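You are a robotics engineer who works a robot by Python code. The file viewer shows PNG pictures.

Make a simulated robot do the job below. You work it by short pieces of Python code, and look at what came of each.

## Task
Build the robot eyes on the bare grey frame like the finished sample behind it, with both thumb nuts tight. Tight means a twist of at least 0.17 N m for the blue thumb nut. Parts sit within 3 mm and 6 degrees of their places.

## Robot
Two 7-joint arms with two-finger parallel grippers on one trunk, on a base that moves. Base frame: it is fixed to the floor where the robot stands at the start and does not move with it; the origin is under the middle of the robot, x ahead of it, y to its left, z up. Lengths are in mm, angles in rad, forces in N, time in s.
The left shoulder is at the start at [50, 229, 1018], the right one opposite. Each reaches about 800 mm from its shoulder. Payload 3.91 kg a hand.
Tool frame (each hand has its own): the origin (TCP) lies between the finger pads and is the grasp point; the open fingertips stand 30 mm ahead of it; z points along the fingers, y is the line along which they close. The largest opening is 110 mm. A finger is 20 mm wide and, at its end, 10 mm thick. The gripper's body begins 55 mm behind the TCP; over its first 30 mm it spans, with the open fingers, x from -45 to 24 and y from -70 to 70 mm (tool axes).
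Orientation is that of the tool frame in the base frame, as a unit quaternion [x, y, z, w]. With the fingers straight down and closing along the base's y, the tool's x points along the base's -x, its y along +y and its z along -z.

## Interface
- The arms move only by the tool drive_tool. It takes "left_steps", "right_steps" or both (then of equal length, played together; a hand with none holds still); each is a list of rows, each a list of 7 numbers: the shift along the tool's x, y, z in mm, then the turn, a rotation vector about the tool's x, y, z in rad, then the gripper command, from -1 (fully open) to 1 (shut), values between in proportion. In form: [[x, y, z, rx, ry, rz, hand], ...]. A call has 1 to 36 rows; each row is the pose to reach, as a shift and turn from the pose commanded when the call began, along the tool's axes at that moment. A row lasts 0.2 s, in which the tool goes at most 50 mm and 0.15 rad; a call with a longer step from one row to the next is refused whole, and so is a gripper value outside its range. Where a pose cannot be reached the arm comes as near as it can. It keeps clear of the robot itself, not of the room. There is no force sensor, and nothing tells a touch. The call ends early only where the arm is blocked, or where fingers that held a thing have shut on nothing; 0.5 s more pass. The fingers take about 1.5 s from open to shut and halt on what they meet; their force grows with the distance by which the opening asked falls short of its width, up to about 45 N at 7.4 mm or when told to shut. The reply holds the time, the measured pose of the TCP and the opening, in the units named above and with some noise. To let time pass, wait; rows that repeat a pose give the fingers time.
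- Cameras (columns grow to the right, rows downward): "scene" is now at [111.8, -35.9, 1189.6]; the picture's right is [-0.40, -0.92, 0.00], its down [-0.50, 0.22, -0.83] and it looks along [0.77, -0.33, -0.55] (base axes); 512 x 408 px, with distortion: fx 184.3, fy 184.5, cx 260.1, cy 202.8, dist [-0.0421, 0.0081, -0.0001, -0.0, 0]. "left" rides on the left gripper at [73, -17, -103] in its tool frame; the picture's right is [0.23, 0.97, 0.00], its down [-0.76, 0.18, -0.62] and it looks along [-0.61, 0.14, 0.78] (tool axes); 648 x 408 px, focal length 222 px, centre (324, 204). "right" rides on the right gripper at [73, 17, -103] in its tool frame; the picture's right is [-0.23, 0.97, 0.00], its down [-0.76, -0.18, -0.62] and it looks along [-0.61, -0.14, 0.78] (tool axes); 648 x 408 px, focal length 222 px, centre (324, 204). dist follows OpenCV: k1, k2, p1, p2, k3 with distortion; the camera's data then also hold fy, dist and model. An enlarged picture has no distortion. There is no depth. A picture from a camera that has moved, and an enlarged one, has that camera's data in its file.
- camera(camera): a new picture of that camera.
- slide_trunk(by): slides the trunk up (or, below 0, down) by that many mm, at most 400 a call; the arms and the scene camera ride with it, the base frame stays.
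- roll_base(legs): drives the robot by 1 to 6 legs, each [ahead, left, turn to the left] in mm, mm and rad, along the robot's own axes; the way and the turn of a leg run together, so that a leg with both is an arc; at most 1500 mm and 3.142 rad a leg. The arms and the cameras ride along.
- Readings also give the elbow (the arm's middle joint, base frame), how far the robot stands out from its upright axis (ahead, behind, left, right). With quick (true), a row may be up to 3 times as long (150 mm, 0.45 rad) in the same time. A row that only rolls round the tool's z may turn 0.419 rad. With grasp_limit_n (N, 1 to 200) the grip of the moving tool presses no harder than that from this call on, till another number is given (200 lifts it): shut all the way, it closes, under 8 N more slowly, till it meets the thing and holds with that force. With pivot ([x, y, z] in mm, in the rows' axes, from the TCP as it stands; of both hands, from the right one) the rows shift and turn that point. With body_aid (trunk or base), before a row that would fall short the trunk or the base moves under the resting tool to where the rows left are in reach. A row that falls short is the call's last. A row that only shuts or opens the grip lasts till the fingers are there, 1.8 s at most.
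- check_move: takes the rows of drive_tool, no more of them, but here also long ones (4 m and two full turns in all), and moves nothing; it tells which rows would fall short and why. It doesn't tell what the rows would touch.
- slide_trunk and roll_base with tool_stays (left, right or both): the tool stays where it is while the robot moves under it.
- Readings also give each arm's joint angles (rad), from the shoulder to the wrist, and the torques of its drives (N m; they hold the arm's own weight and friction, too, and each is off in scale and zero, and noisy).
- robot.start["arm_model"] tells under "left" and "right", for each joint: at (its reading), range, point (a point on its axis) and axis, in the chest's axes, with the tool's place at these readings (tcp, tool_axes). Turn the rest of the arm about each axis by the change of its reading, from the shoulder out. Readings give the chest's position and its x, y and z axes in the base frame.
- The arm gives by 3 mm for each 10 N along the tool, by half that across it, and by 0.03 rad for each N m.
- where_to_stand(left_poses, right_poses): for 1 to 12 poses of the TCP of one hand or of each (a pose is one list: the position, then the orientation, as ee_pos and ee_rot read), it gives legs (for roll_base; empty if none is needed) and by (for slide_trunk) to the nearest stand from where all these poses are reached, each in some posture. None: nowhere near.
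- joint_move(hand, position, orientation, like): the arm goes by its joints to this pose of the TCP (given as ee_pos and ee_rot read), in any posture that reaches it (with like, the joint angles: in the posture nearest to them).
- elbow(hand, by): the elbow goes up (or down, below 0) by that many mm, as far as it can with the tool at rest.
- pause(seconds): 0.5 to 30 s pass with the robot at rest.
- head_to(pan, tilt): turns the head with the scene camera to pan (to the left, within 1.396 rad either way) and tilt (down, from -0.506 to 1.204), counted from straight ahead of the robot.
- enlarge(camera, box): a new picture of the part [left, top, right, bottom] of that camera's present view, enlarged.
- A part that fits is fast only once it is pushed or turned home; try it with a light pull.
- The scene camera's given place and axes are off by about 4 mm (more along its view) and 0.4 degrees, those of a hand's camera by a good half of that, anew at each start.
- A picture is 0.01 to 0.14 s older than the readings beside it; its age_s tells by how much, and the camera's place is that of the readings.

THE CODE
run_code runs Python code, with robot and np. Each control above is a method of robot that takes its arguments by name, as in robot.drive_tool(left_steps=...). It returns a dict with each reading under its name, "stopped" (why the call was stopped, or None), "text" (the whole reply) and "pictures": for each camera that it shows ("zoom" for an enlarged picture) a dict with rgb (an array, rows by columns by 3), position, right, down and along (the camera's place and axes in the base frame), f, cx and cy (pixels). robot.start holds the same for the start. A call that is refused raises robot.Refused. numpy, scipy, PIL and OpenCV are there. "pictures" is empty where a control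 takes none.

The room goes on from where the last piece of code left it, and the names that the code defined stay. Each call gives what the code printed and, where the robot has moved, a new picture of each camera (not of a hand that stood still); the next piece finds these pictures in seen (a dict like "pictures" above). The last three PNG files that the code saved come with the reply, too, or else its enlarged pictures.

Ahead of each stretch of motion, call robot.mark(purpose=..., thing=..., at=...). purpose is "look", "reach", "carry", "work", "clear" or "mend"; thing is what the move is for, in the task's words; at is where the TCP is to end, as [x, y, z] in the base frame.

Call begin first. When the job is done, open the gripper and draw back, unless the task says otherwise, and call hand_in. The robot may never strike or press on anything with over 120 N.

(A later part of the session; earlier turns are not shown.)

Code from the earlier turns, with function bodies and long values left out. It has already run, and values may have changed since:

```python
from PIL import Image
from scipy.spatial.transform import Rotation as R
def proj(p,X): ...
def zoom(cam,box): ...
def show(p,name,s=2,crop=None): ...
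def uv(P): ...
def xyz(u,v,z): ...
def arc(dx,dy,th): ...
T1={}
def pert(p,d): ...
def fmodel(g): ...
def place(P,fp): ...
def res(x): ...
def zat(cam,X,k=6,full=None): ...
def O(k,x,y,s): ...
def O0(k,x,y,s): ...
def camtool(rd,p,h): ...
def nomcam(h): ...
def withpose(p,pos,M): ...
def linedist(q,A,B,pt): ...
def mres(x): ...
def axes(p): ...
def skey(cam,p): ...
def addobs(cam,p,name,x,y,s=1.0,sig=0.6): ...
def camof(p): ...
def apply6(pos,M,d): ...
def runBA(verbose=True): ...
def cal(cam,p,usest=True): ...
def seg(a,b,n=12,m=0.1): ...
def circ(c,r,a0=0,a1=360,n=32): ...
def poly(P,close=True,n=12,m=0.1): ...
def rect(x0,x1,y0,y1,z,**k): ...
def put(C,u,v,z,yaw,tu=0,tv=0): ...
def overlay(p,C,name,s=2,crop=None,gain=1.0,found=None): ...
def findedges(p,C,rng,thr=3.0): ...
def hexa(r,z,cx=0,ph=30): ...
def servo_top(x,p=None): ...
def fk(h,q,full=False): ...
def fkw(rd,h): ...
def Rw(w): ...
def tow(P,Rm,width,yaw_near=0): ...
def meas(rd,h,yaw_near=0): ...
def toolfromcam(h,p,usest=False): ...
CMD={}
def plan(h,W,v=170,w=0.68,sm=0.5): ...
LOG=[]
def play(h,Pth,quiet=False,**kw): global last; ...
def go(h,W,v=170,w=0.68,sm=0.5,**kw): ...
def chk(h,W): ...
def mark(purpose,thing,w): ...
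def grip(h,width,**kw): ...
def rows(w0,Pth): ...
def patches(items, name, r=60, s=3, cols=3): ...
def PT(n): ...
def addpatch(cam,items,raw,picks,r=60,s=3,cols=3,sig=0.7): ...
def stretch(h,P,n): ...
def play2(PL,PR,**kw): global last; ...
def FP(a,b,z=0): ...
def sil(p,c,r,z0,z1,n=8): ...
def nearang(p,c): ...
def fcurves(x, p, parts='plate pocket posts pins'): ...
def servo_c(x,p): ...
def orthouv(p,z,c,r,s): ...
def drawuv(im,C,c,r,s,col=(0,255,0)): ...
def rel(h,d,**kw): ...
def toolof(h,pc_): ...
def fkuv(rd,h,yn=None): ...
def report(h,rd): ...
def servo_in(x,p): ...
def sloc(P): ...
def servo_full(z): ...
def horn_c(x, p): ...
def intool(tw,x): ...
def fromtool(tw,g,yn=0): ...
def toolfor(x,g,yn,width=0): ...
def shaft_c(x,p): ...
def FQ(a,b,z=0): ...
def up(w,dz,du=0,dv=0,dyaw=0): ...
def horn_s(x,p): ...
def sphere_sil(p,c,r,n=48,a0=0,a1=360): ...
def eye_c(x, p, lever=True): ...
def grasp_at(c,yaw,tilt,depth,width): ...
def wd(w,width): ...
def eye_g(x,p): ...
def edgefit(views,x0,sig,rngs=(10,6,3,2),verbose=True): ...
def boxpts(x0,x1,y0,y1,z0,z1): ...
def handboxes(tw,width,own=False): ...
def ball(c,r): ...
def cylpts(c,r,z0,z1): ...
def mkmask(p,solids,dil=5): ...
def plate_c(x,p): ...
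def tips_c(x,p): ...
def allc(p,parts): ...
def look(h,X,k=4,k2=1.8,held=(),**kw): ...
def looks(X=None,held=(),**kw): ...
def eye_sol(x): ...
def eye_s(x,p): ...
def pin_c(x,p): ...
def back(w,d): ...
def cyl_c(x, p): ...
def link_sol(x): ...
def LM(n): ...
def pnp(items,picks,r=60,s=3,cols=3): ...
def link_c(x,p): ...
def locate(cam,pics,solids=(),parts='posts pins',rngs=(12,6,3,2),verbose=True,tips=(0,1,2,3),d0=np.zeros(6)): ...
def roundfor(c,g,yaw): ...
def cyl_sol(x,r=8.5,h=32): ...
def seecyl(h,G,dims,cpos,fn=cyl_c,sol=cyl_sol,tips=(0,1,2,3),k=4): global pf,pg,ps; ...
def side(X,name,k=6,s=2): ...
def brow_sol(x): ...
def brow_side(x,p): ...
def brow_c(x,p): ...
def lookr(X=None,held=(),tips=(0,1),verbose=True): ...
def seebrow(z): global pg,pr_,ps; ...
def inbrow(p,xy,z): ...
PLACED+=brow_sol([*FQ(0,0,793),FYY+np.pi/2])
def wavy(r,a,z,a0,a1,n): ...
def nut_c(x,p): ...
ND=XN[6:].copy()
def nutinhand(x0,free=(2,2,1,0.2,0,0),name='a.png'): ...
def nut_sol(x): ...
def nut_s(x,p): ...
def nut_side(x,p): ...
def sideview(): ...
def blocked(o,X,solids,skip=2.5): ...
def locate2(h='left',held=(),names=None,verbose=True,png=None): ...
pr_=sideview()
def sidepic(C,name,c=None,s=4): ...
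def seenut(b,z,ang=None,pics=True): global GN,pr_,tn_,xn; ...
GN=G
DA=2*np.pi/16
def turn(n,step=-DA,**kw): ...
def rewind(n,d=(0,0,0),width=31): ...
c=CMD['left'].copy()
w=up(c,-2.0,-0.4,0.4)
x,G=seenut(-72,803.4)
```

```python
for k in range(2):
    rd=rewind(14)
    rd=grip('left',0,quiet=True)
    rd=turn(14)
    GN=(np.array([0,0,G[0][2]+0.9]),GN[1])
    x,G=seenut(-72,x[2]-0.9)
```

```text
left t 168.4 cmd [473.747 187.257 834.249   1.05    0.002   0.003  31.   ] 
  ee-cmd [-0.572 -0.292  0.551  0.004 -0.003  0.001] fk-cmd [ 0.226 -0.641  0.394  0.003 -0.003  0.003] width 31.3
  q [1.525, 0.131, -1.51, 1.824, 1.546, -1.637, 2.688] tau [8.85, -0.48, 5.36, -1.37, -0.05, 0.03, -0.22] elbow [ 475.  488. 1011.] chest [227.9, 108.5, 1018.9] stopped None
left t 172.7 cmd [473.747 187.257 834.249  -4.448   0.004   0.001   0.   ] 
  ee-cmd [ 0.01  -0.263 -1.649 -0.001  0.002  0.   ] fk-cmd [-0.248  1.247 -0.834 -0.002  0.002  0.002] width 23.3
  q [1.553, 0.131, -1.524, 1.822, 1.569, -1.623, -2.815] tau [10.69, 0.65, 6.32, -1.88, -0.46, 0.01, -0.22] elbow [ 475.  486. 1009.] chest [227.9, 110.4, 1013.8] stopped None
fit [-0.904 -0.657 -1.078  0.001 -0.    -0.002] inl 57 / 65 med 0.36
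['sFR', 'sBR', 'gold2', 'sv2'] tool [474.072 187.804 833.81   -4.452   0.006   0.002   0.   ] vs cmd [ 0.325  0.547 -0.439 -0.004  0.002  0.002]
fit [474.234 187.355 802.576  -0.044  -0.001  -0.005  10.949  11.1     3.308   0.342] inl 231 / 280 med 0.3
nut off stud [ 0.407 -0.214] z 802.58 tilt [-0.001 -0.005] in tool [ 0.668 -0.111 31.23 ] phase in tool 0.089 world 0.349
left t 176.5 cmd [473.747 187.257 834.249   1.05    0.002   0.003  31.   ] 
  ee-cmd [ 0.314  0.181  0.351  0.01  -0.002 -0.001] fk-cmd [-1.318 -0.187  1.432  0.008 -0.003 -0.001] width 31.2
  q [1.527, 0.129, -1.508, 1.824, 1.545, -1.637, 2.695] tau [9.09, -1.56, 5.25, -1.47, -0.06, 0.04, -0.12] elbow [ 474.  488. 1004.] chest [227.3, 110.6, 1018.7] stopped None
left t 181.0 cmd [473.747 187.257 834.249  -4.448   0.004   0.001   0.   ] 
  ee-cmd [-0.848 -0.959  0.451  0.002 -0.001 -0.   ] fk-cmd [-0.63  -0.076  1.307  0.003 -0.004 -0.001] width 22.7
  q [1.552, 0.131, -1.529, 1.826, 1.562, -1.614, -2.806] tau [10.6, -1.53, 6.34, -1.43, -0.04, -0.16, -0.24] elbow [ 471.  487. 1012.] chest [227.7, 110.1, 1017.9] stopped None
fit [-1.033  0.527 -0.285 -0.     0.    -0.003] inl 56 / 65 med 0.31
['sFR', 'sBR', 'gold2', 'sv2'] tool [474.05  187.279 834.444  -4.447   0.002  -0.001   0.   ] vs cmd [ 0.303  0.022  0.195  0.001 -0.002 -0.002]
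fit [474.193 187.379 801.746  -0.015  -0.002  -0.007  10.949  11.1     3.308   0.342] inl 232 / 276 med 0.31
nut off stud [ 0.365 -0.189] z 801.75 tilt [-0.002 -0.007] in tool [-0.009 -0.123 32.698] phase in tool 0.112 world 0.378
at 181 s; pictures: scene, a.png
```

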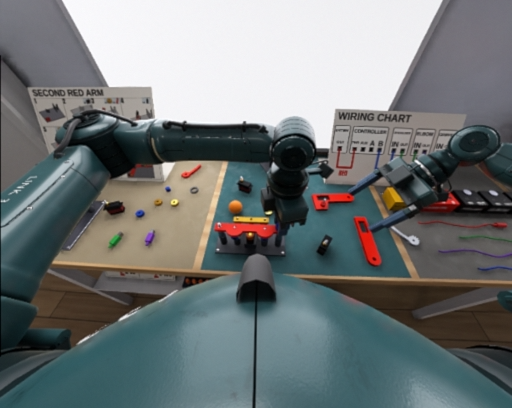

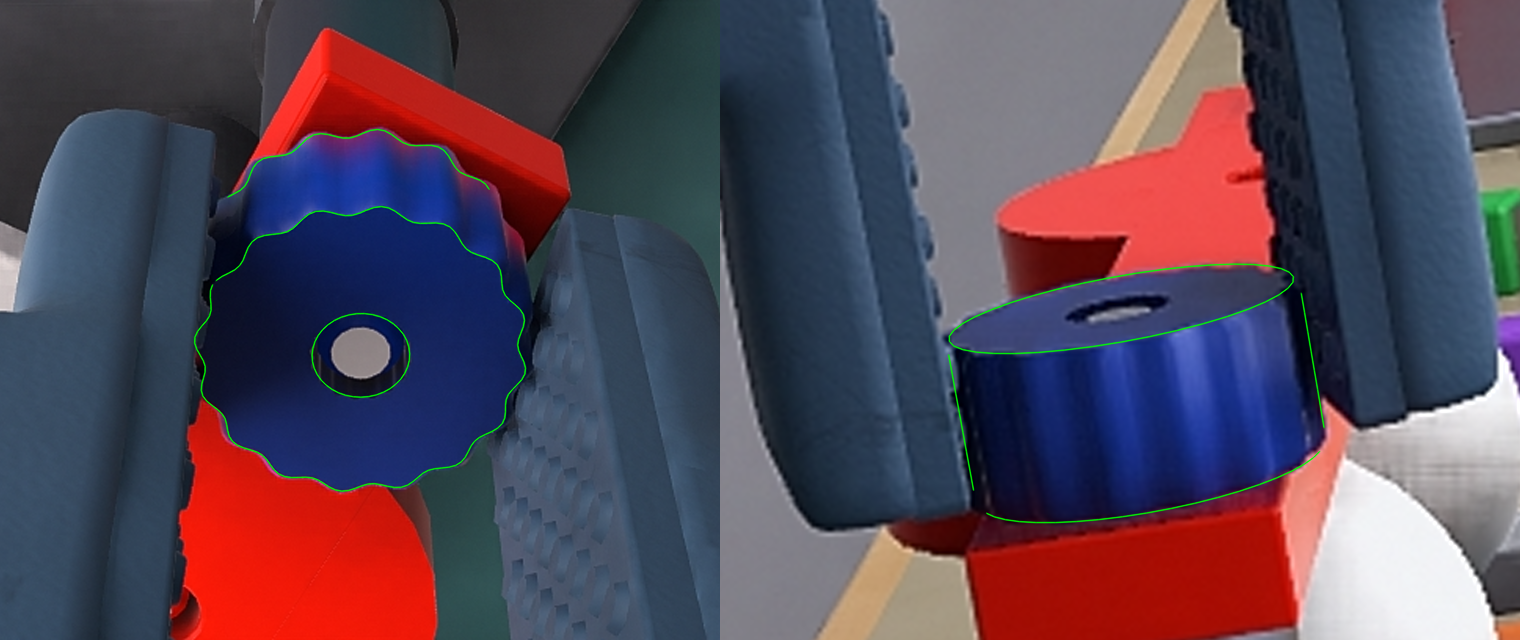

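```python
import io,contextlib
def quietly(f,*a,**k):
    with contextlib.redirect_stdout(io.StringIO()): return f(*a,**k)
def state(b,z):
    global GN
    x,G=quietly(seenut,b,z);GN=(G[0],GN[1]);ph=(x[3]-tn_[3])%DA
    print('yaw %.3f lag %.4f tau7 %.2f z %.2f phase %.3f world %.3f in tool'%(CMD['left'][3],fkuv(last,'left')[3]-CMD['left'][3],last['left_joint torques'][6],x[2],ph,x[3]%DA),G[0],'w',last['left_grip_width']);return x,ph
rd=quietly(rewind,14)
rd=grip('left',0,quiet=True)
x,ph0=state(-72,801.7)
steps=[(6,-0.36)]+[(2,-0.295)]*5
for n,s_ in steps:
    rd=turn(n,s_,quiet=True);x,ph=state(-72,801.3)
    d=(ph-ph0+0.05)%DA-0.05;ph0=ph
    if d>0.05 or rd['left_joint torques'][6]<-0.36 or rd['stopped']: break
```

```text
yaw 1.050 lag 0.0032 tau7 -0.15 z 801.75 phase 0.112 world 0.379 in tool [ 1.24  -0.076 32.289] w 23.4
yaw -1.110 lag 0.0021 tau7 -0.25 z 801.42 phase 0.152 world 0.221 in tool [ 0.969 -0.045 32.31 ] w 23.3
yaw -1.700 lag -0.0038 tau7 -0.22 z 801.23 phase 0.182 world 0.049 in tool [ 0.464 -0.167 32.557] w 22.8
yaw -2.290 lag 0.0011 tau7 -0.06 z 801.21 phase 0.388 world 0.063 in tool [-0.816 -0.04  32.77 ] w 21.7
at 191 s; pictures: scene, left, a.png
```

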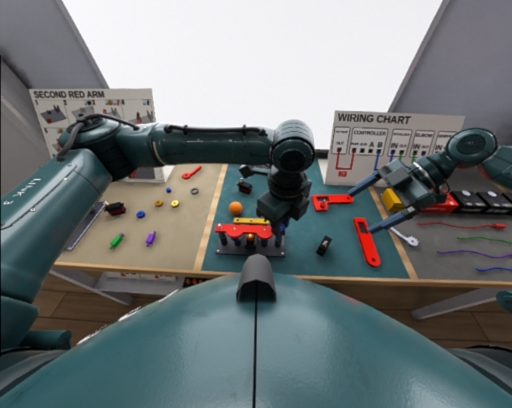

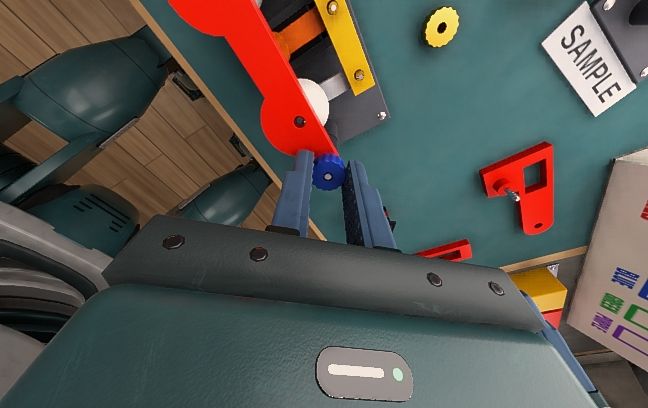

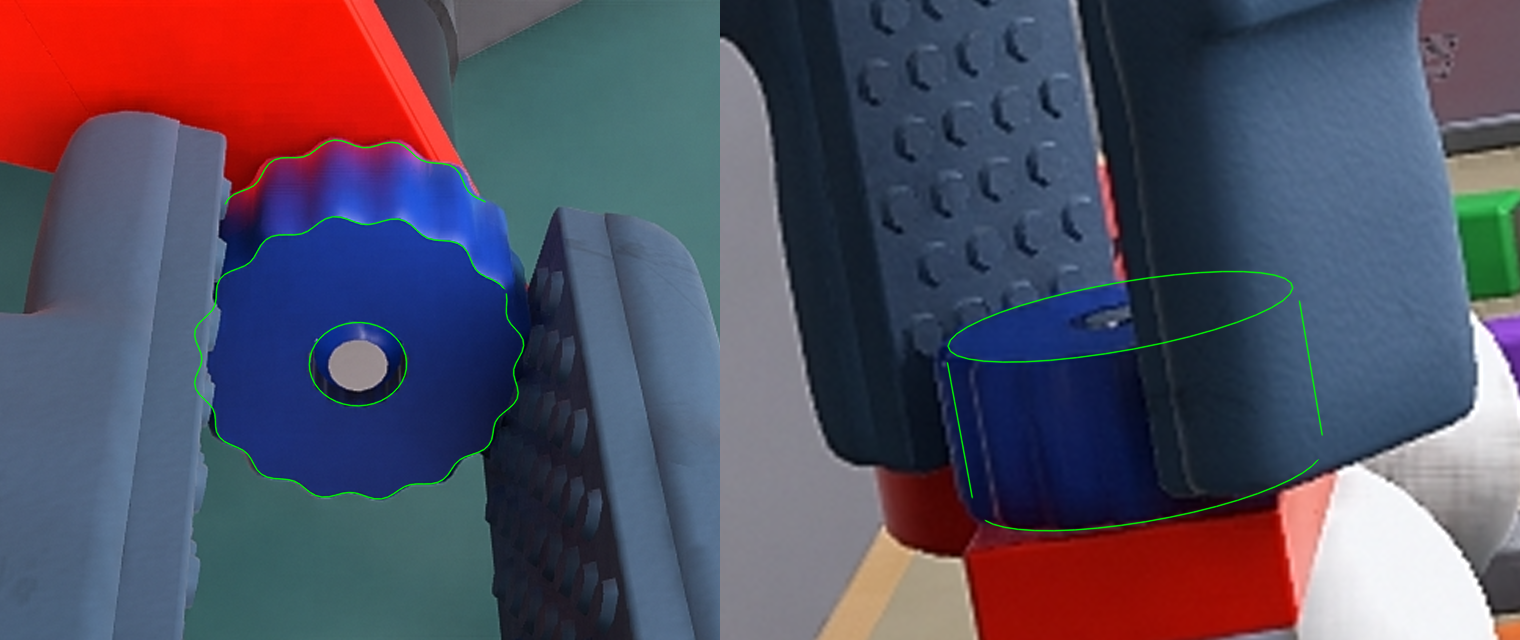

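```python
for i in range(6):
    rd=turn(1,-0.25,quiet=True);x,ph=state(-72,801.2)
    d=(ph-ph0+0.05)%DA-0.05;ph0=ph
    if d>0.03 or rd['left_joint torques'][6]<-0.33 or rd['stopped']: break
```

```text
yaw -2.540 lag 0.0053 tau7 -0.29 z 801.24 phase 0.014 world 0.225 in tool [-0.886  0.169 33.105] w 21.9
yaw -2.790 lag 0.0066 tau7 -0.37 z 801.15 phase 0.105 world 0.069 in tool [-0.646 -0.06  33.566] w 22.3
at 192 s; pictures: scene, left, a.png
```

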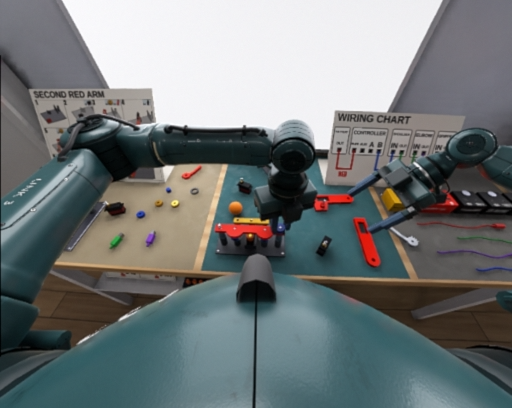

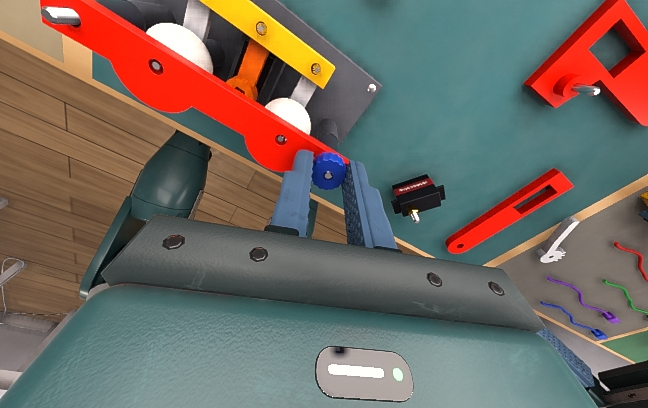

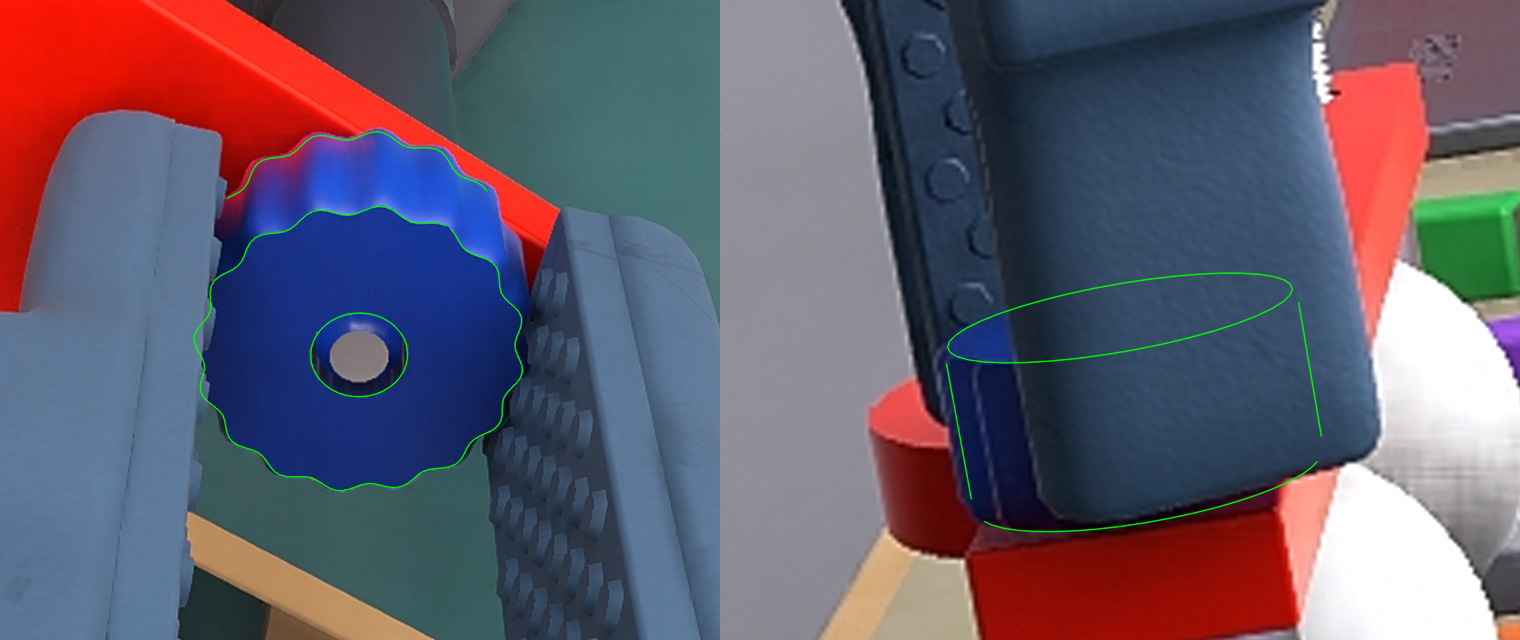

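```python
free=[r_['left_joint torques'][6] for h,c,r_ in LOG if r_['t']<150];T70=np.mean(free);print('baseline',T70,np.std(free),len(free))
rd=turn(1,-0.12,quiet=True,grasp_limit_n=28);x,ph=state(-72,801.15)
rd=turn(1,-0.12,quiet=True);x,ph=state(-72,801.15)
```

```text
baseline -0.15291666666666667 0.05662835714845816 72
yaw -2.910 lag 0.0113 tau7 -0.44 z 801.14 phase 0.121 world 0.360 in tool [-0.521 -0.117 33.652] w 22.0
yaw -3.030 lag 0.0146 tau7 -0.47 z 801.73 phase 0.215 world 0.342 in tool [-0.334 -0.162 33.34 ] w 22.4
at 193 s; pictures: scene, left, a.png
```

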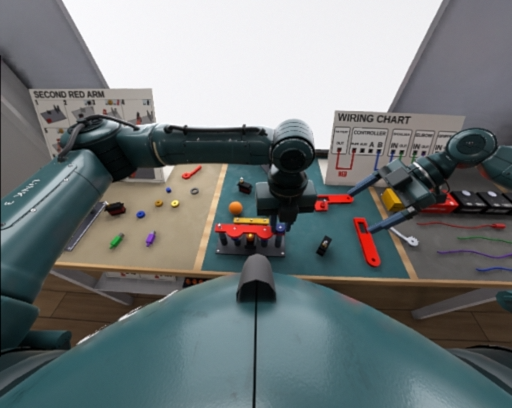

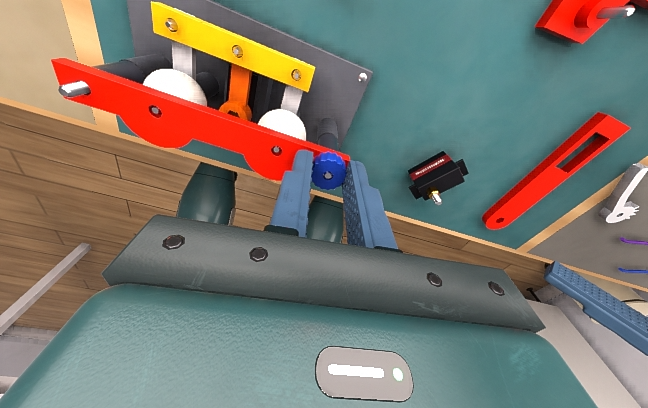

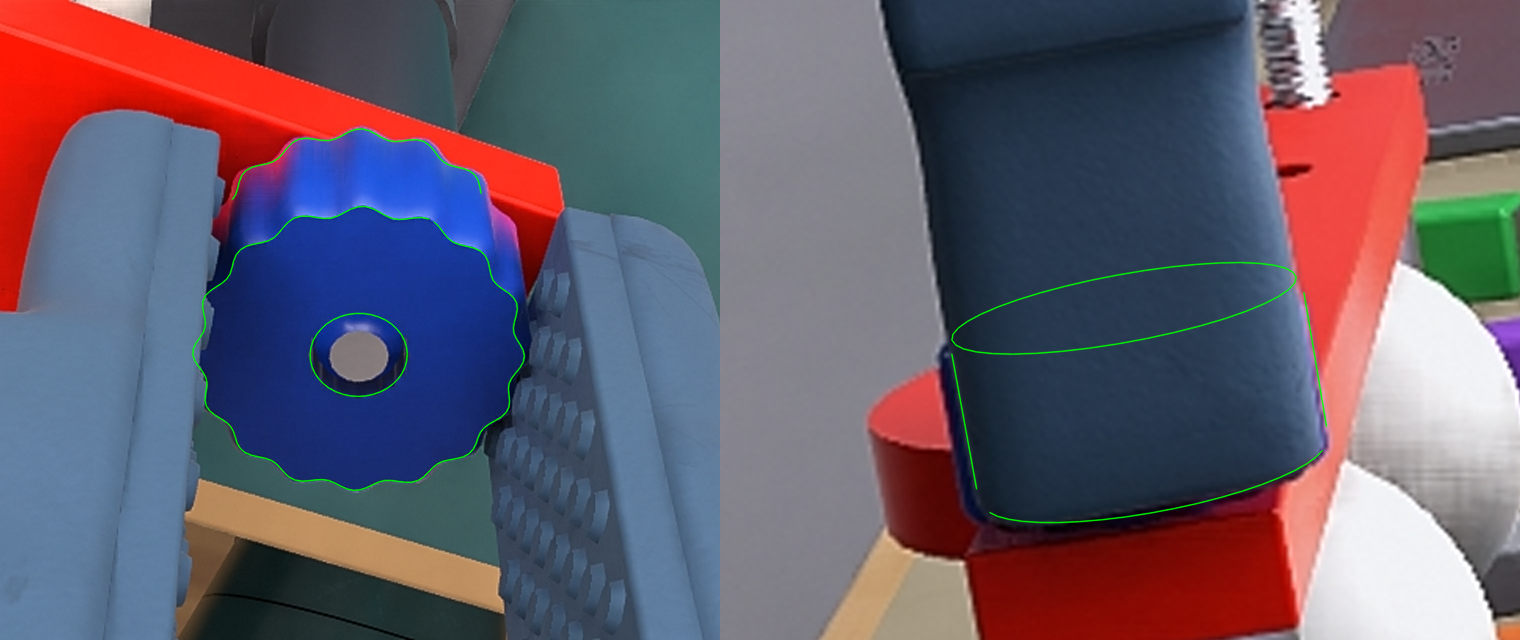

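```python
n2=uv(PT('nut2'));p=cal('left',T1['lB']);best=None
for a in np.arange(4)*DA/4:
    x=edgefit([(p,nut_c)],np.r_[n2[:2],719.8,a,0,0,ND],[1,1,0,.2,0,0,.3,0,0,0],rngs=(4,3,2))
```

```text
fit [553.134 608.148 719.8    -0.166   0.      0.     11.107  11.1     3.308   0.342] inl 199 / 235 med 0.3
fit [553.145 608.146 719.8     0.227   0.      0.     11.114  11.1     3.308   0.342] inl 201 / 235 med 0.26
fit [553.137 608.15  719.8     0.227   0.      0.     11.11   11.1     3.308   0.342] inl 201 / 235 med 0.25
fit [553.137 608.146 719.8     0.227   0.      0.     11.108  11.1     3.308   0.342] inl 197 / 235 med 0.24
at 193 s; pictures: none, as the robot has not moved
```

```python
c=CMD['left'].copy()
mark('clear','blue thumb nut',up(c,40))
rd=grip('left',36,quiet=True);assert rd['left_grip_width']>32
PLACED+=nut_sol(FQ(0,-72,801.1))
c=CMD['left'].copy();gn=np.array([553.0,608.3,752.5,1.012,0,0,38])
mark('reach','second blue thumb nut',gn)
P=plan('left',[up(c,24),up(c,42,5,25,0.3),up(gn,80,-4,-20,-0.3),up(gn,24)],v=[110,160,200,110],w=0.74);print(len(P))
rd=play('left',P)
full=robot.camera(camera='left')['pictures']['left'];pe=cal('left',zat('left',xyz(553,608.3,728),6,full));te=toolof('left',pe)
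XN=edgefit([(pe,nut_c)],np.r_[553,608.3,719.8,0.227,0,0,ND],[2,2,0.5,.1,0,0,0,0,0,0],rngs=(14,8,4,3));print(te,XN[:2]-te[:2])
overlay(pe,nut_c(XN,pe),'a.png',1.2)
ps=looks(xyz(478,260,790),tips=(1,));show(ps,'b.png',1.5);side(xyz(480,260,800),'c.png',s=1.5)
```

```text
32
left t 201.4 cmd [553.    608.3   776.5     1.012   0.      0.     38.   ] 
  ee-cmd [ 1.292 -0.932 -0.9   -0.003 -0.001 -0.004] fk-cmd [-0.524  0.237 -1.569  0.    -0.002 -0.003] width 38.3
  q [1.4, 1.185, -1.538, 1.747, 1.487, -1.456, 1.522] tau [7.46, 0.97, 5.06, -1.26, 0.04, -0.1, -0.19] elbow [ 280.  734. 1000.] chest [228.0, 111.0, 1022.5] stopped None
fit [553.686 609.061 720.691   0.227   0.      0.     10.949  11.1     3.308   0.342] inl 183 / 230 med 0.35
[554.079 608.306 776.307   1.01   -0.004  -0.004   0.   ] [-0.393  0.754]
fit [ 0.201  0.121 -0.038  0.    -0.001  0.001] inl 120 / 126 med 0.25
at 201 s; pictures: scene, left, a.png, b.png, c.png
```

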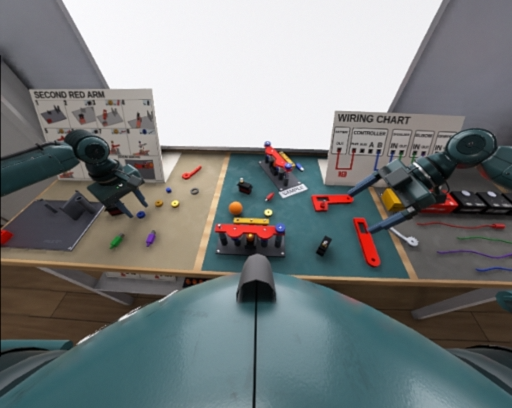

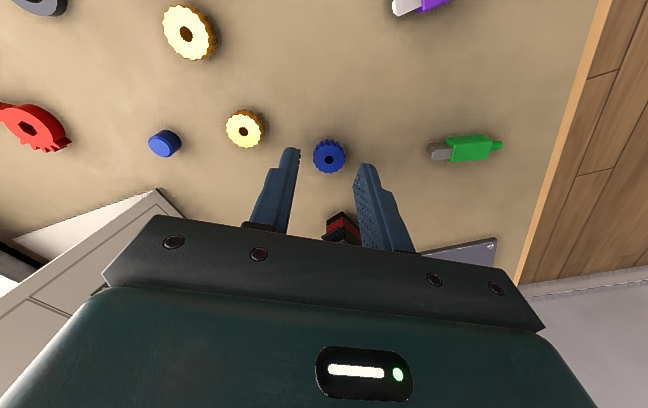

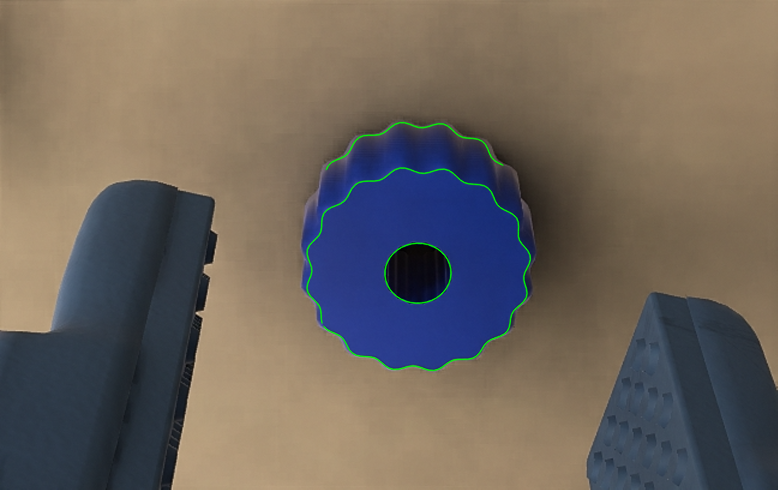

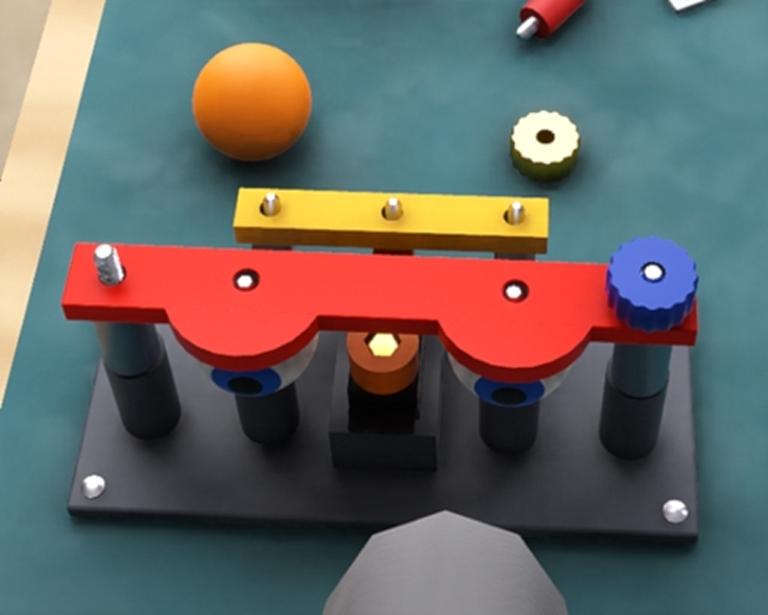

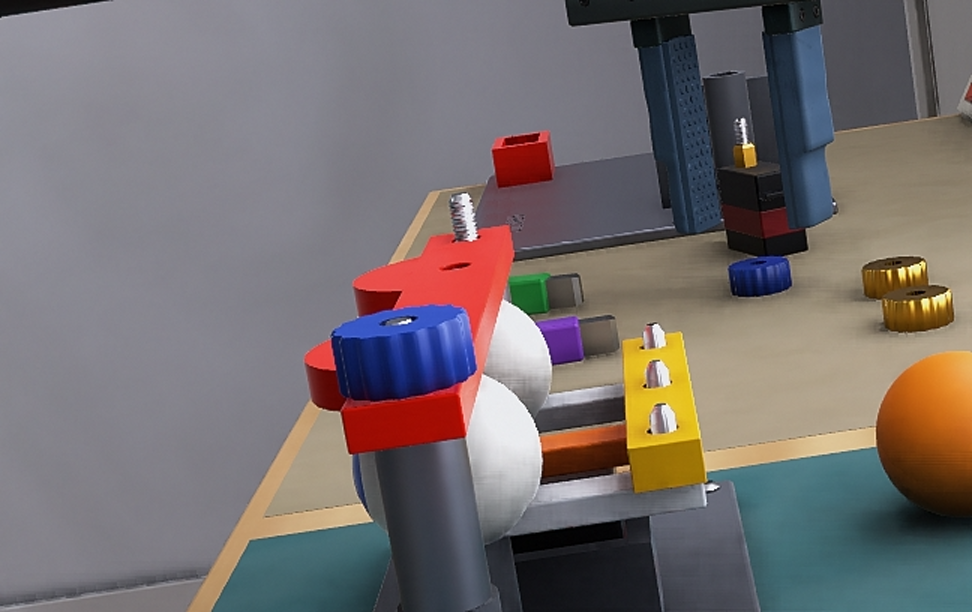

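```python
rd=rel('left',[0.0,0.8,-23.6,0,0.002,0.002],v=45,sm=0.4)
rd=grip('left',0,grasp_limit_n=15)
XN,GN=nutinhand([0,0,719.7],(2,2,.5,.2,.02,.02))
```

```text
left t 202.7 cmd [553.    609.1   752.9     1.012   0.002   0.002  38.   ] 
  ee-cmd [-0.347 -0.182  0.7   -0.003  0.002 -0.001] fk-cmd [-1.213  0.815  0.101 -0.002  0.002  0.   ] width 38.3
  q [1.358, 1.176, -1.553, 1.733, 1.456, -1.41, 1.52] tau [7.17, 0.9, 5.25, -0.55, -0.05, 0.1, -0.12] elbow [284. 732. 994.] chest [228.0, 110.9, 1022.5] stopped None
left t 204.3 cmd [553.    609.1   752.9     1.012   0.002   0.002   0.   ] 
  ee-cmd [-0.402 -0.46   0.6   -0.003  0.002 -0.001] fk-cmd [-1.213  0.815  0.101 -0.002  0.002  0.   ] width 23.4
  q [1.358, 1.176, -1.553, 1.733, 1.456, -1.41, 1.52] tau [7.3, 1.44, 5.07, -1.29, 0.03, -0.01, -0.15] elbow [284. 732. 994.] chest [228.0, 110.9, 1022.5] stopped None
fit [551.649 609.52  719.845  -0.166  -0.011   0.009  10.949  11.1     3.308   0.342] inl 180 / 197 med 0.24
[552.018 610.35  752.984   1.008   0.003   0.002   0.   ] in tool [ 1.009 -0.207 33.135] phase in tool 0.0037618978325755226
at 204 s; pictures: scene, left, a.png
```

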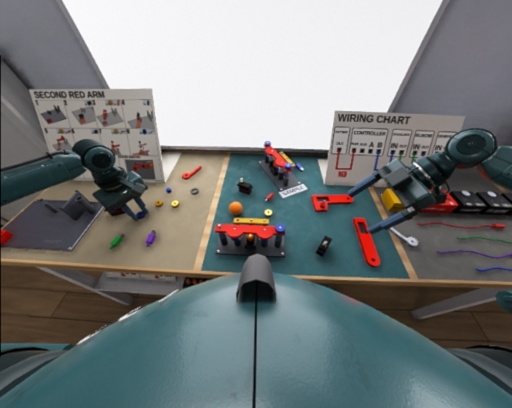

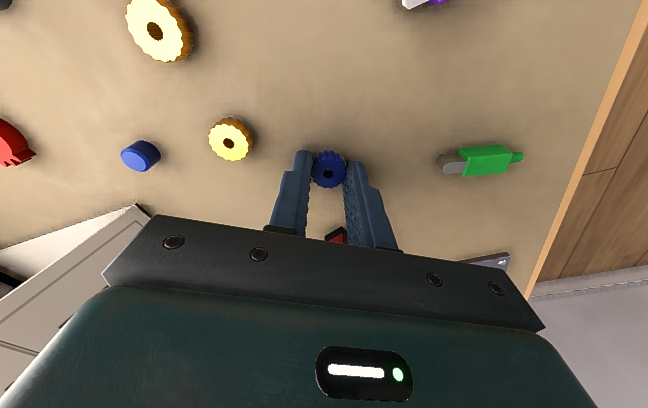

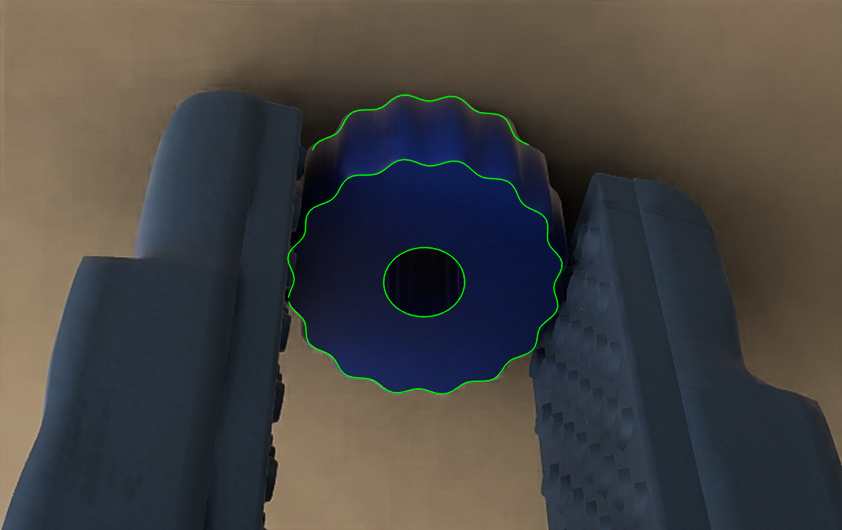

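```python
XN[4:6]=0;GN=intool(toolof('left',cal('left',zoom('left',[274,138,382,206]))),XN)
tw=roundfor(FQ(0,72,816.3),GN,1.3);tw[:2]-=[0.2,0.4];print(tw)
c=CMD['left'].copy()
mark('carry','second blue thumb nut',up(tw,-11))
rd=go('left',[up(c,50),up(c,114,-14,-50,0.05),up(tw,20,3,11,-0.01),up(tw,11),tw],v=[110,170,200,70,30])
x,G=seenut(72,816.5)
```

```text
[472.695 332.066 849.438   1.3     0.003   0.002   0.   ]
left t 207.8 cmd [472.695 332.066 849.438   1.3     0.003   0.002   0.   ] 
  ee-cmd [ 1.275 -1.599 -0.638 -0.001 -0.003 -0.002] fk-cmd [ 0.192 -0.752  0.491 -0.001 -0.002 -0.002] width 23.3
  q [1.574, 0.616, -1.508, 2.133, 1.607, -1.625, 2.761] tau [8.6, 0.32, 4.77, -2.12, -0.03, 0.02, -0.16] elbow [ 420.  629. 1024.] chest [227.9, 109.8, 1021.1] stopped None
fit [-0.564  0.931  0.006  0.    -0.     0.   ] inl 64 / 65 med 0.31
['sFL', 'sBL', 'eL', 'sv2'] tool [473.26  331.419 850.048   1.298  -0.001  -0.002   0.   ] vs cmd [ 0.565 -0.647  0.61  -0.002 -0.005 -0.004]
fit [473.258 330.803 816.256   0.121  -0.009   0.001  10.949  11.1     3.308   0.342] inl 239 / 306 med 0.27
nut off stud [ 0.478 -0.762] z 816.26 tilt [-0.009  0.001] in tool [ 0.547 -0.108 33.793] phase in tool 0.002 world 0.121
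Traceback (most recent call last):
  File "code102", line 7, in <module>
    x,G=seenut(72,816.5)
        ~~~~~~^^^^^^^^^^
  File "code87", line 18, in seenut
    a=overlay(pe,nut_c(x,pe),None,1.569)[:640,150:870];s_=sidepic(sfn(x,pr_),None,xyz(*FQ(0,b,812)));Image.fromarray(np.hstack([a,s_[:640]])).save('a.png')
                                                                                                                     ~~~~~~~~~^^^^^^^^^^^^^^
ValueError: all the input array dimensions except for the concatenation axis must match exactly, but along dimension 0, the array at index 0 has size 640 and the array at index 1 has size 625
at 208 s; pictures: scene, left, 683_zoom.png, 684_zoom.png, 685_zoom.png
```

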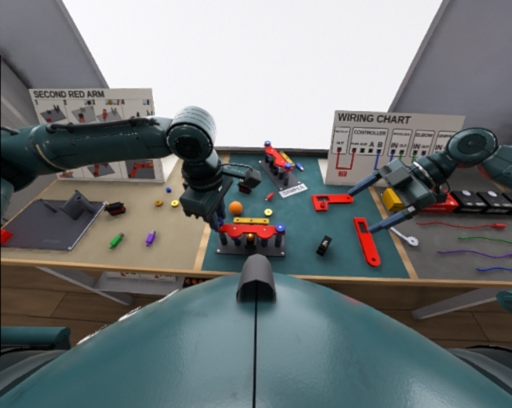

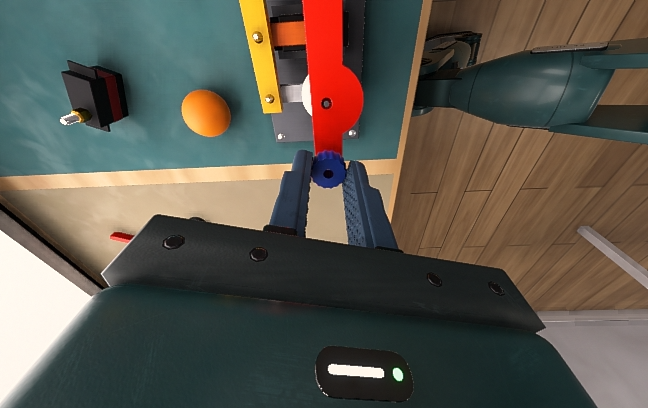

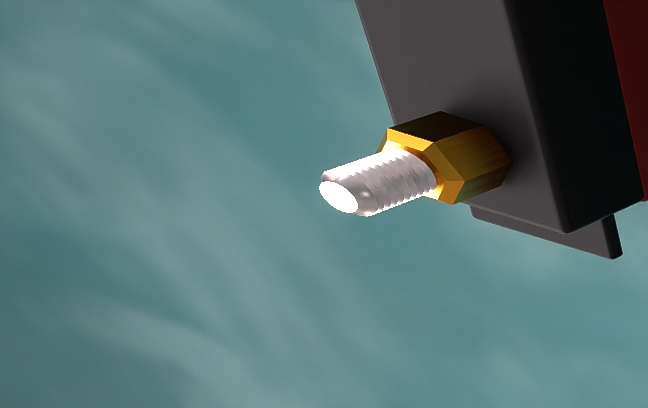

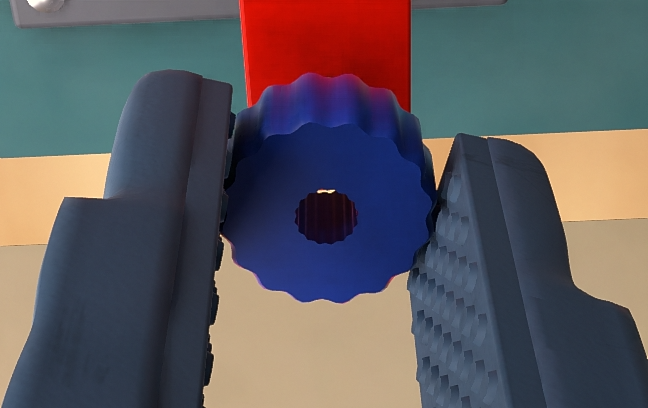

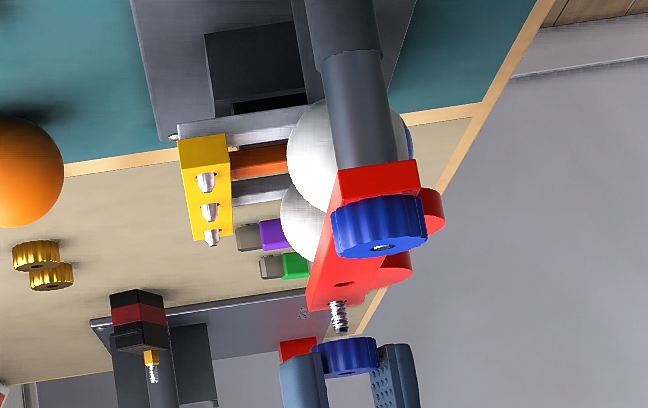

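```python
def sidepic(C,name,c=None,s=5):
    c=proj(pr_,c);im=overlay(pr_,C,None,s);x0,y0=int(c[0]*s-400),int(c[1]*s-340)
    im=np.ascontiguousarray(np.pad(im,((0,300),(0,0),(0,0)))[y0:y0+640,x0:x0+800][::-1,::-1])
    if name: Image.fromarray(im).save(name)
    return im
x,G=seenut(72,816.5)
patches([('tR',pr_,LM('tR')),('tL',pr_,LM('tL'))],'c.png',r=30,s=8,cols=2)
```

```text
fit [-0.557  0.925  0.012  0.    -0.001  0.   ] inl 64 / 65 med 0.31
['sFL', 'sBL', 'eL', 'sv2'] tool [473.257 331.42  850.041   1.298  -0.001  -0.002   0.   ] vs cmd [ 0.562 -0.647  0.602 -0.002 -0.005 -0.004]
fit [473.259 330.8   816.252   0.121  -0.009   0.001  10.949  11.1     3.308   0.342] inl 239 / 306 med 0.26
nut off stud [ 0.479 -0.765] z 816.25 tilt [-0.009  0.001] in tool [ 0.549 -0.112 33.79 ] phase in tool 0.002 world 0.121
at 208 s; pictures: a.png, c.png
```

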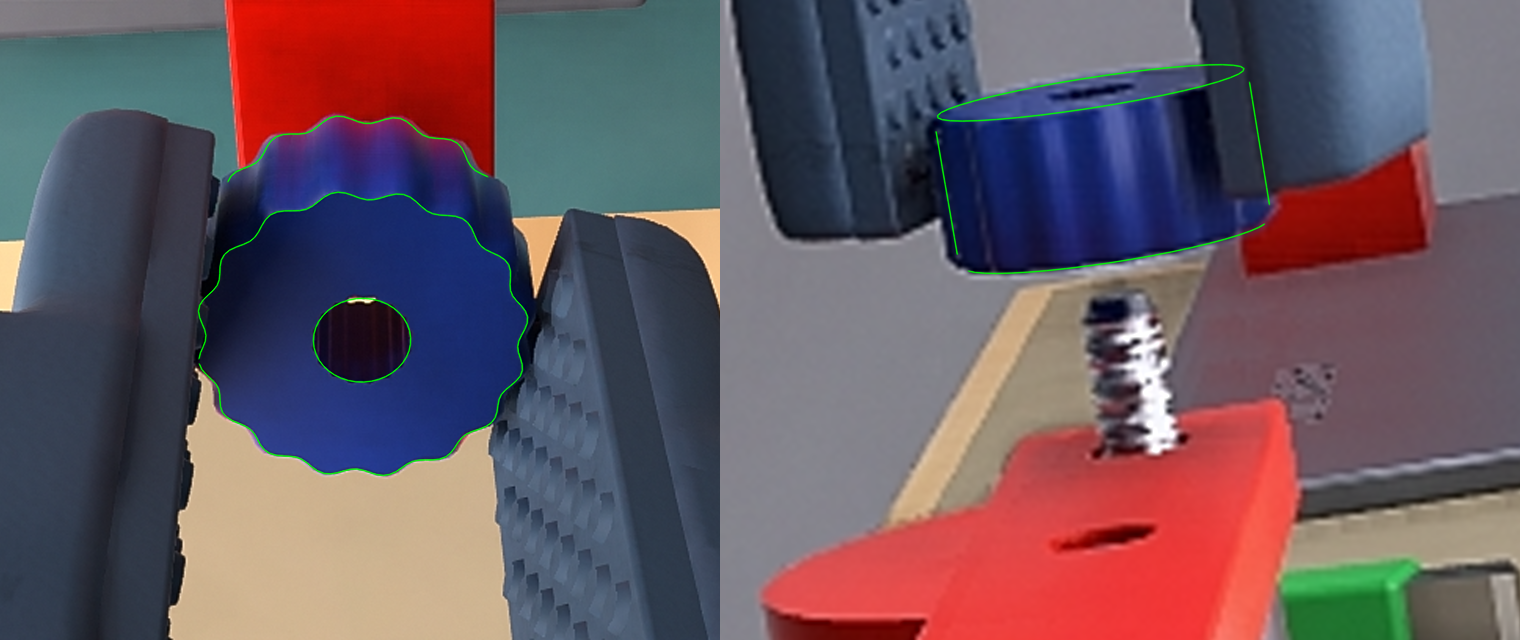

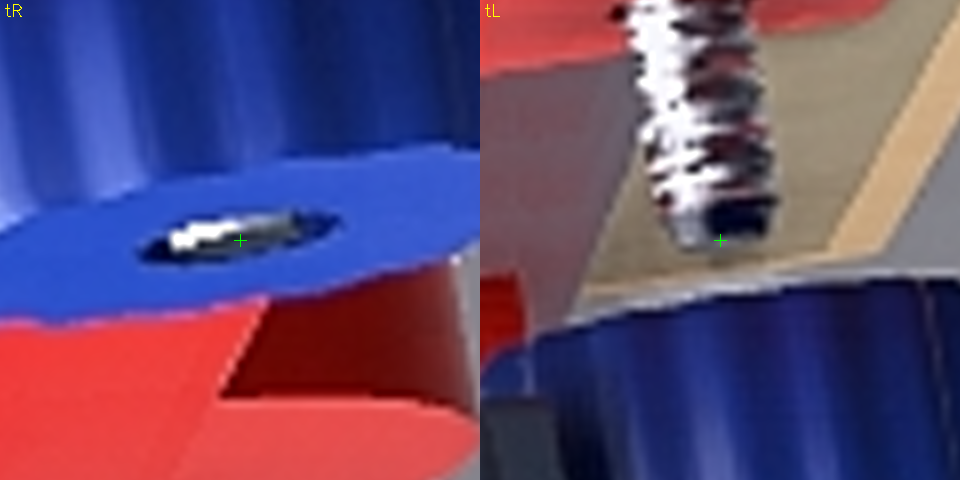

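```python
GN=G
rd=rel('left',[-0.2,0.55,-2.7,0,0.001,0.001],v=9,sm=0.2)
x,G=seenut(72,813.6)
```

```text
left t 208.6 cmd [472.495 332.616 846.738   1.3     0.004   0.003   0.   ] 
  ee-cmd [ 0.139  0.206  0.462 -0.001 -0.004 -0.003] fk-cmd [-1.268 -0.556 -0.384  0.    -0.004 -0.002] width 23.3
  q [1.567, 0.62, -1.513, 2.14, 1.599, -1.62, 2.765] tau [8.36, -0.09, 4.84, -1.19, 0.01, 0.03, -0.07] elbow [ 418.  626. 1022.] chest [227.9, 109.8, 1021.1] stopped None
fit [ 0.124  0.434  0.407  0.001 -0.001 -0.001] inl 64 / 65 med 0.33
['sFL', 'sBL', 'eL', 'sv2'] tool [471.908 332.353 846.925   1.298  -0.002  -0.      0.   ] vs cmd [-0.587 -0.263  0.186 -0.002 -0.006 -0.003]
fit [471.888 331.802 813.04    0.122  -0.008  -0.     10.949  11.1     3.308   0.342] inl 233 / 304 med 0.29
nut off stud [-0.892  0.237] z 813.04 tilt [-0.008 -0.   ] in tool [ 0.478 -0.125 33.885] phase in tool 0.001 world 0.122
at 209 s; pictures: scene, left, a.png
```

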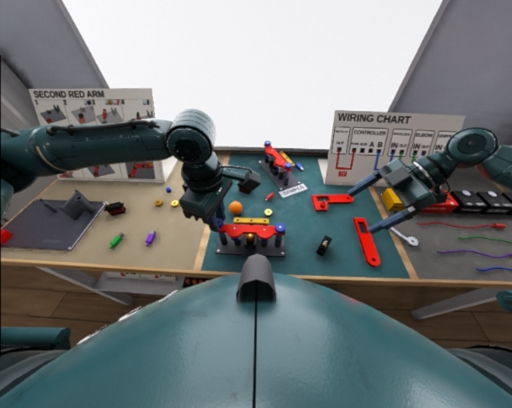

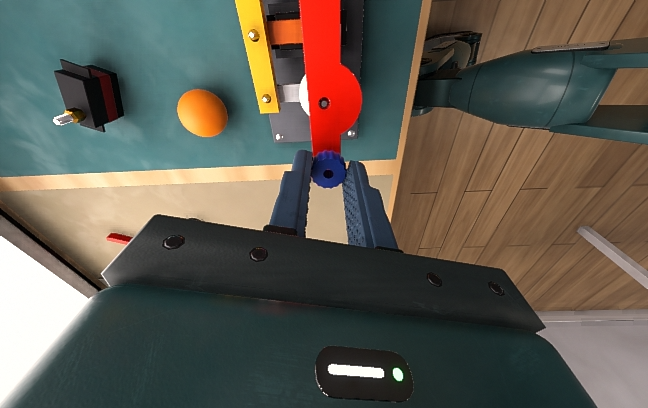

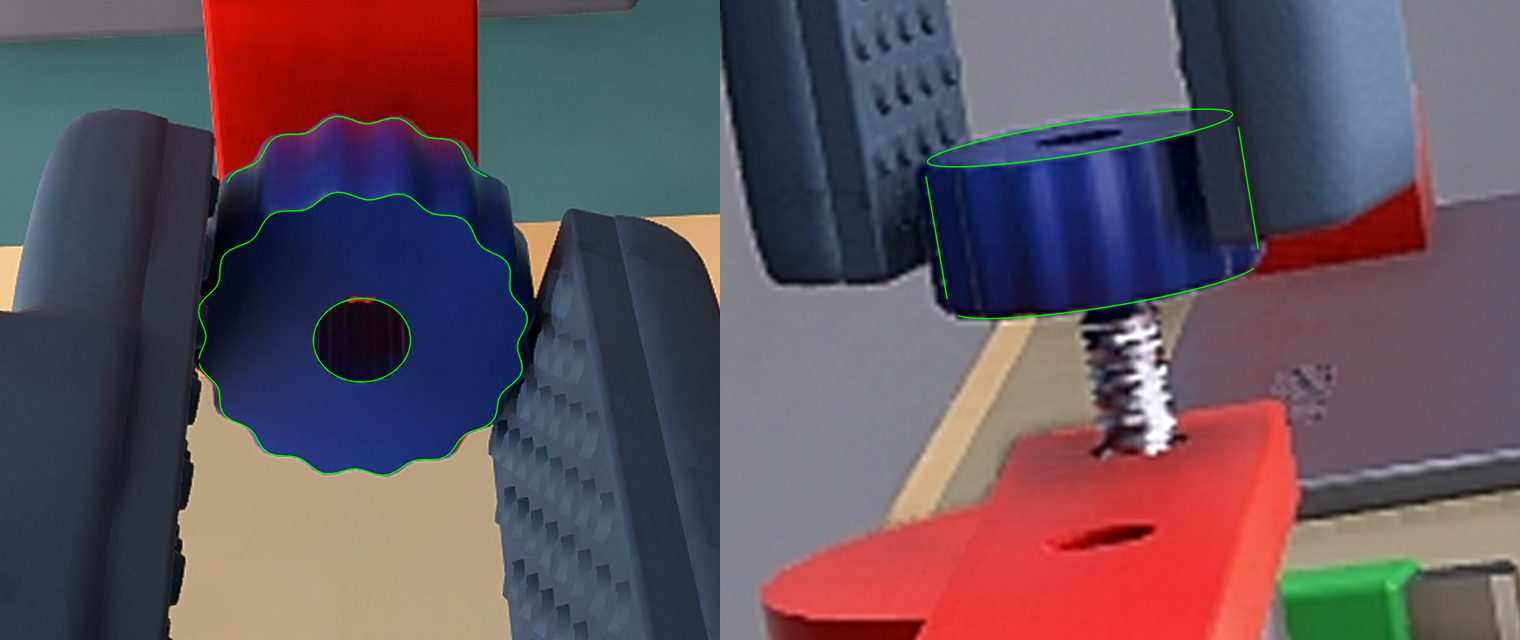

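```python
c=CMD['left'].copy()
rd=play('left',np.array([up(c,-0.1,0.65,-0.15),up(c,-1.0,0.65,-0.15),up(c,-2.2,0.65,-0.15),up(c,-3.5,0.65,-0.15)]))
x,G=seenut(72,810)
if x[2]<810.4:
    c=CMD['left'].copy();dz=805.1-x[2]-1.8
    rd=rel('left',[0,0,dz],v=8,sm=0.2)
    x,G=seenut(72,805.1)
```

```text
left t 209.6 cmd [473.145 332.466 843.238   1.3     0.004   0.003   0.   ] 
  ee-cmd [-0.232 -0.42   0.862 -0.001 -0.004 -0.003] fk-cmd [-0.77  -0.392  0.51   0.    -0.005 -0.002] width 23.3
  q [1.562, 0.62, -1.517, 2.136, 1.592, -1.616, 2.761] tau [8.07, -0.75, 4.54, -1.53, -0.09, -0.05, -0.11] elbow [ 423.  625. 1020.] chest [227.8, 109.8, 1021.1] stopped None
fit [-0.175 -0.066 -0.159  0.002  0.    -0.002] inl 64 / 65 med 0.39
['sFL', 'sBL', 'eL', 'sv2'] tool [472.719 332.391 844.372   1.298  -0.001  -0.001   0.   ] vs cmd [-0.426 -0.075  1.134 -0.002 -0.006 -0.004]
fit [472.709 331.796 810.559   0.121  -0.009  -0.     10.949  11.1     3.308   0.342] inl 230 / 303 med 0.29
nut off stud [-0.072  0.231] z 810.56 tilt [-0.009 -0.   ] in tool [ 0.529 -0.129 33.814] phase in tool 0.001 world 0.121
at 210 s; pictures: scene, a.png
```

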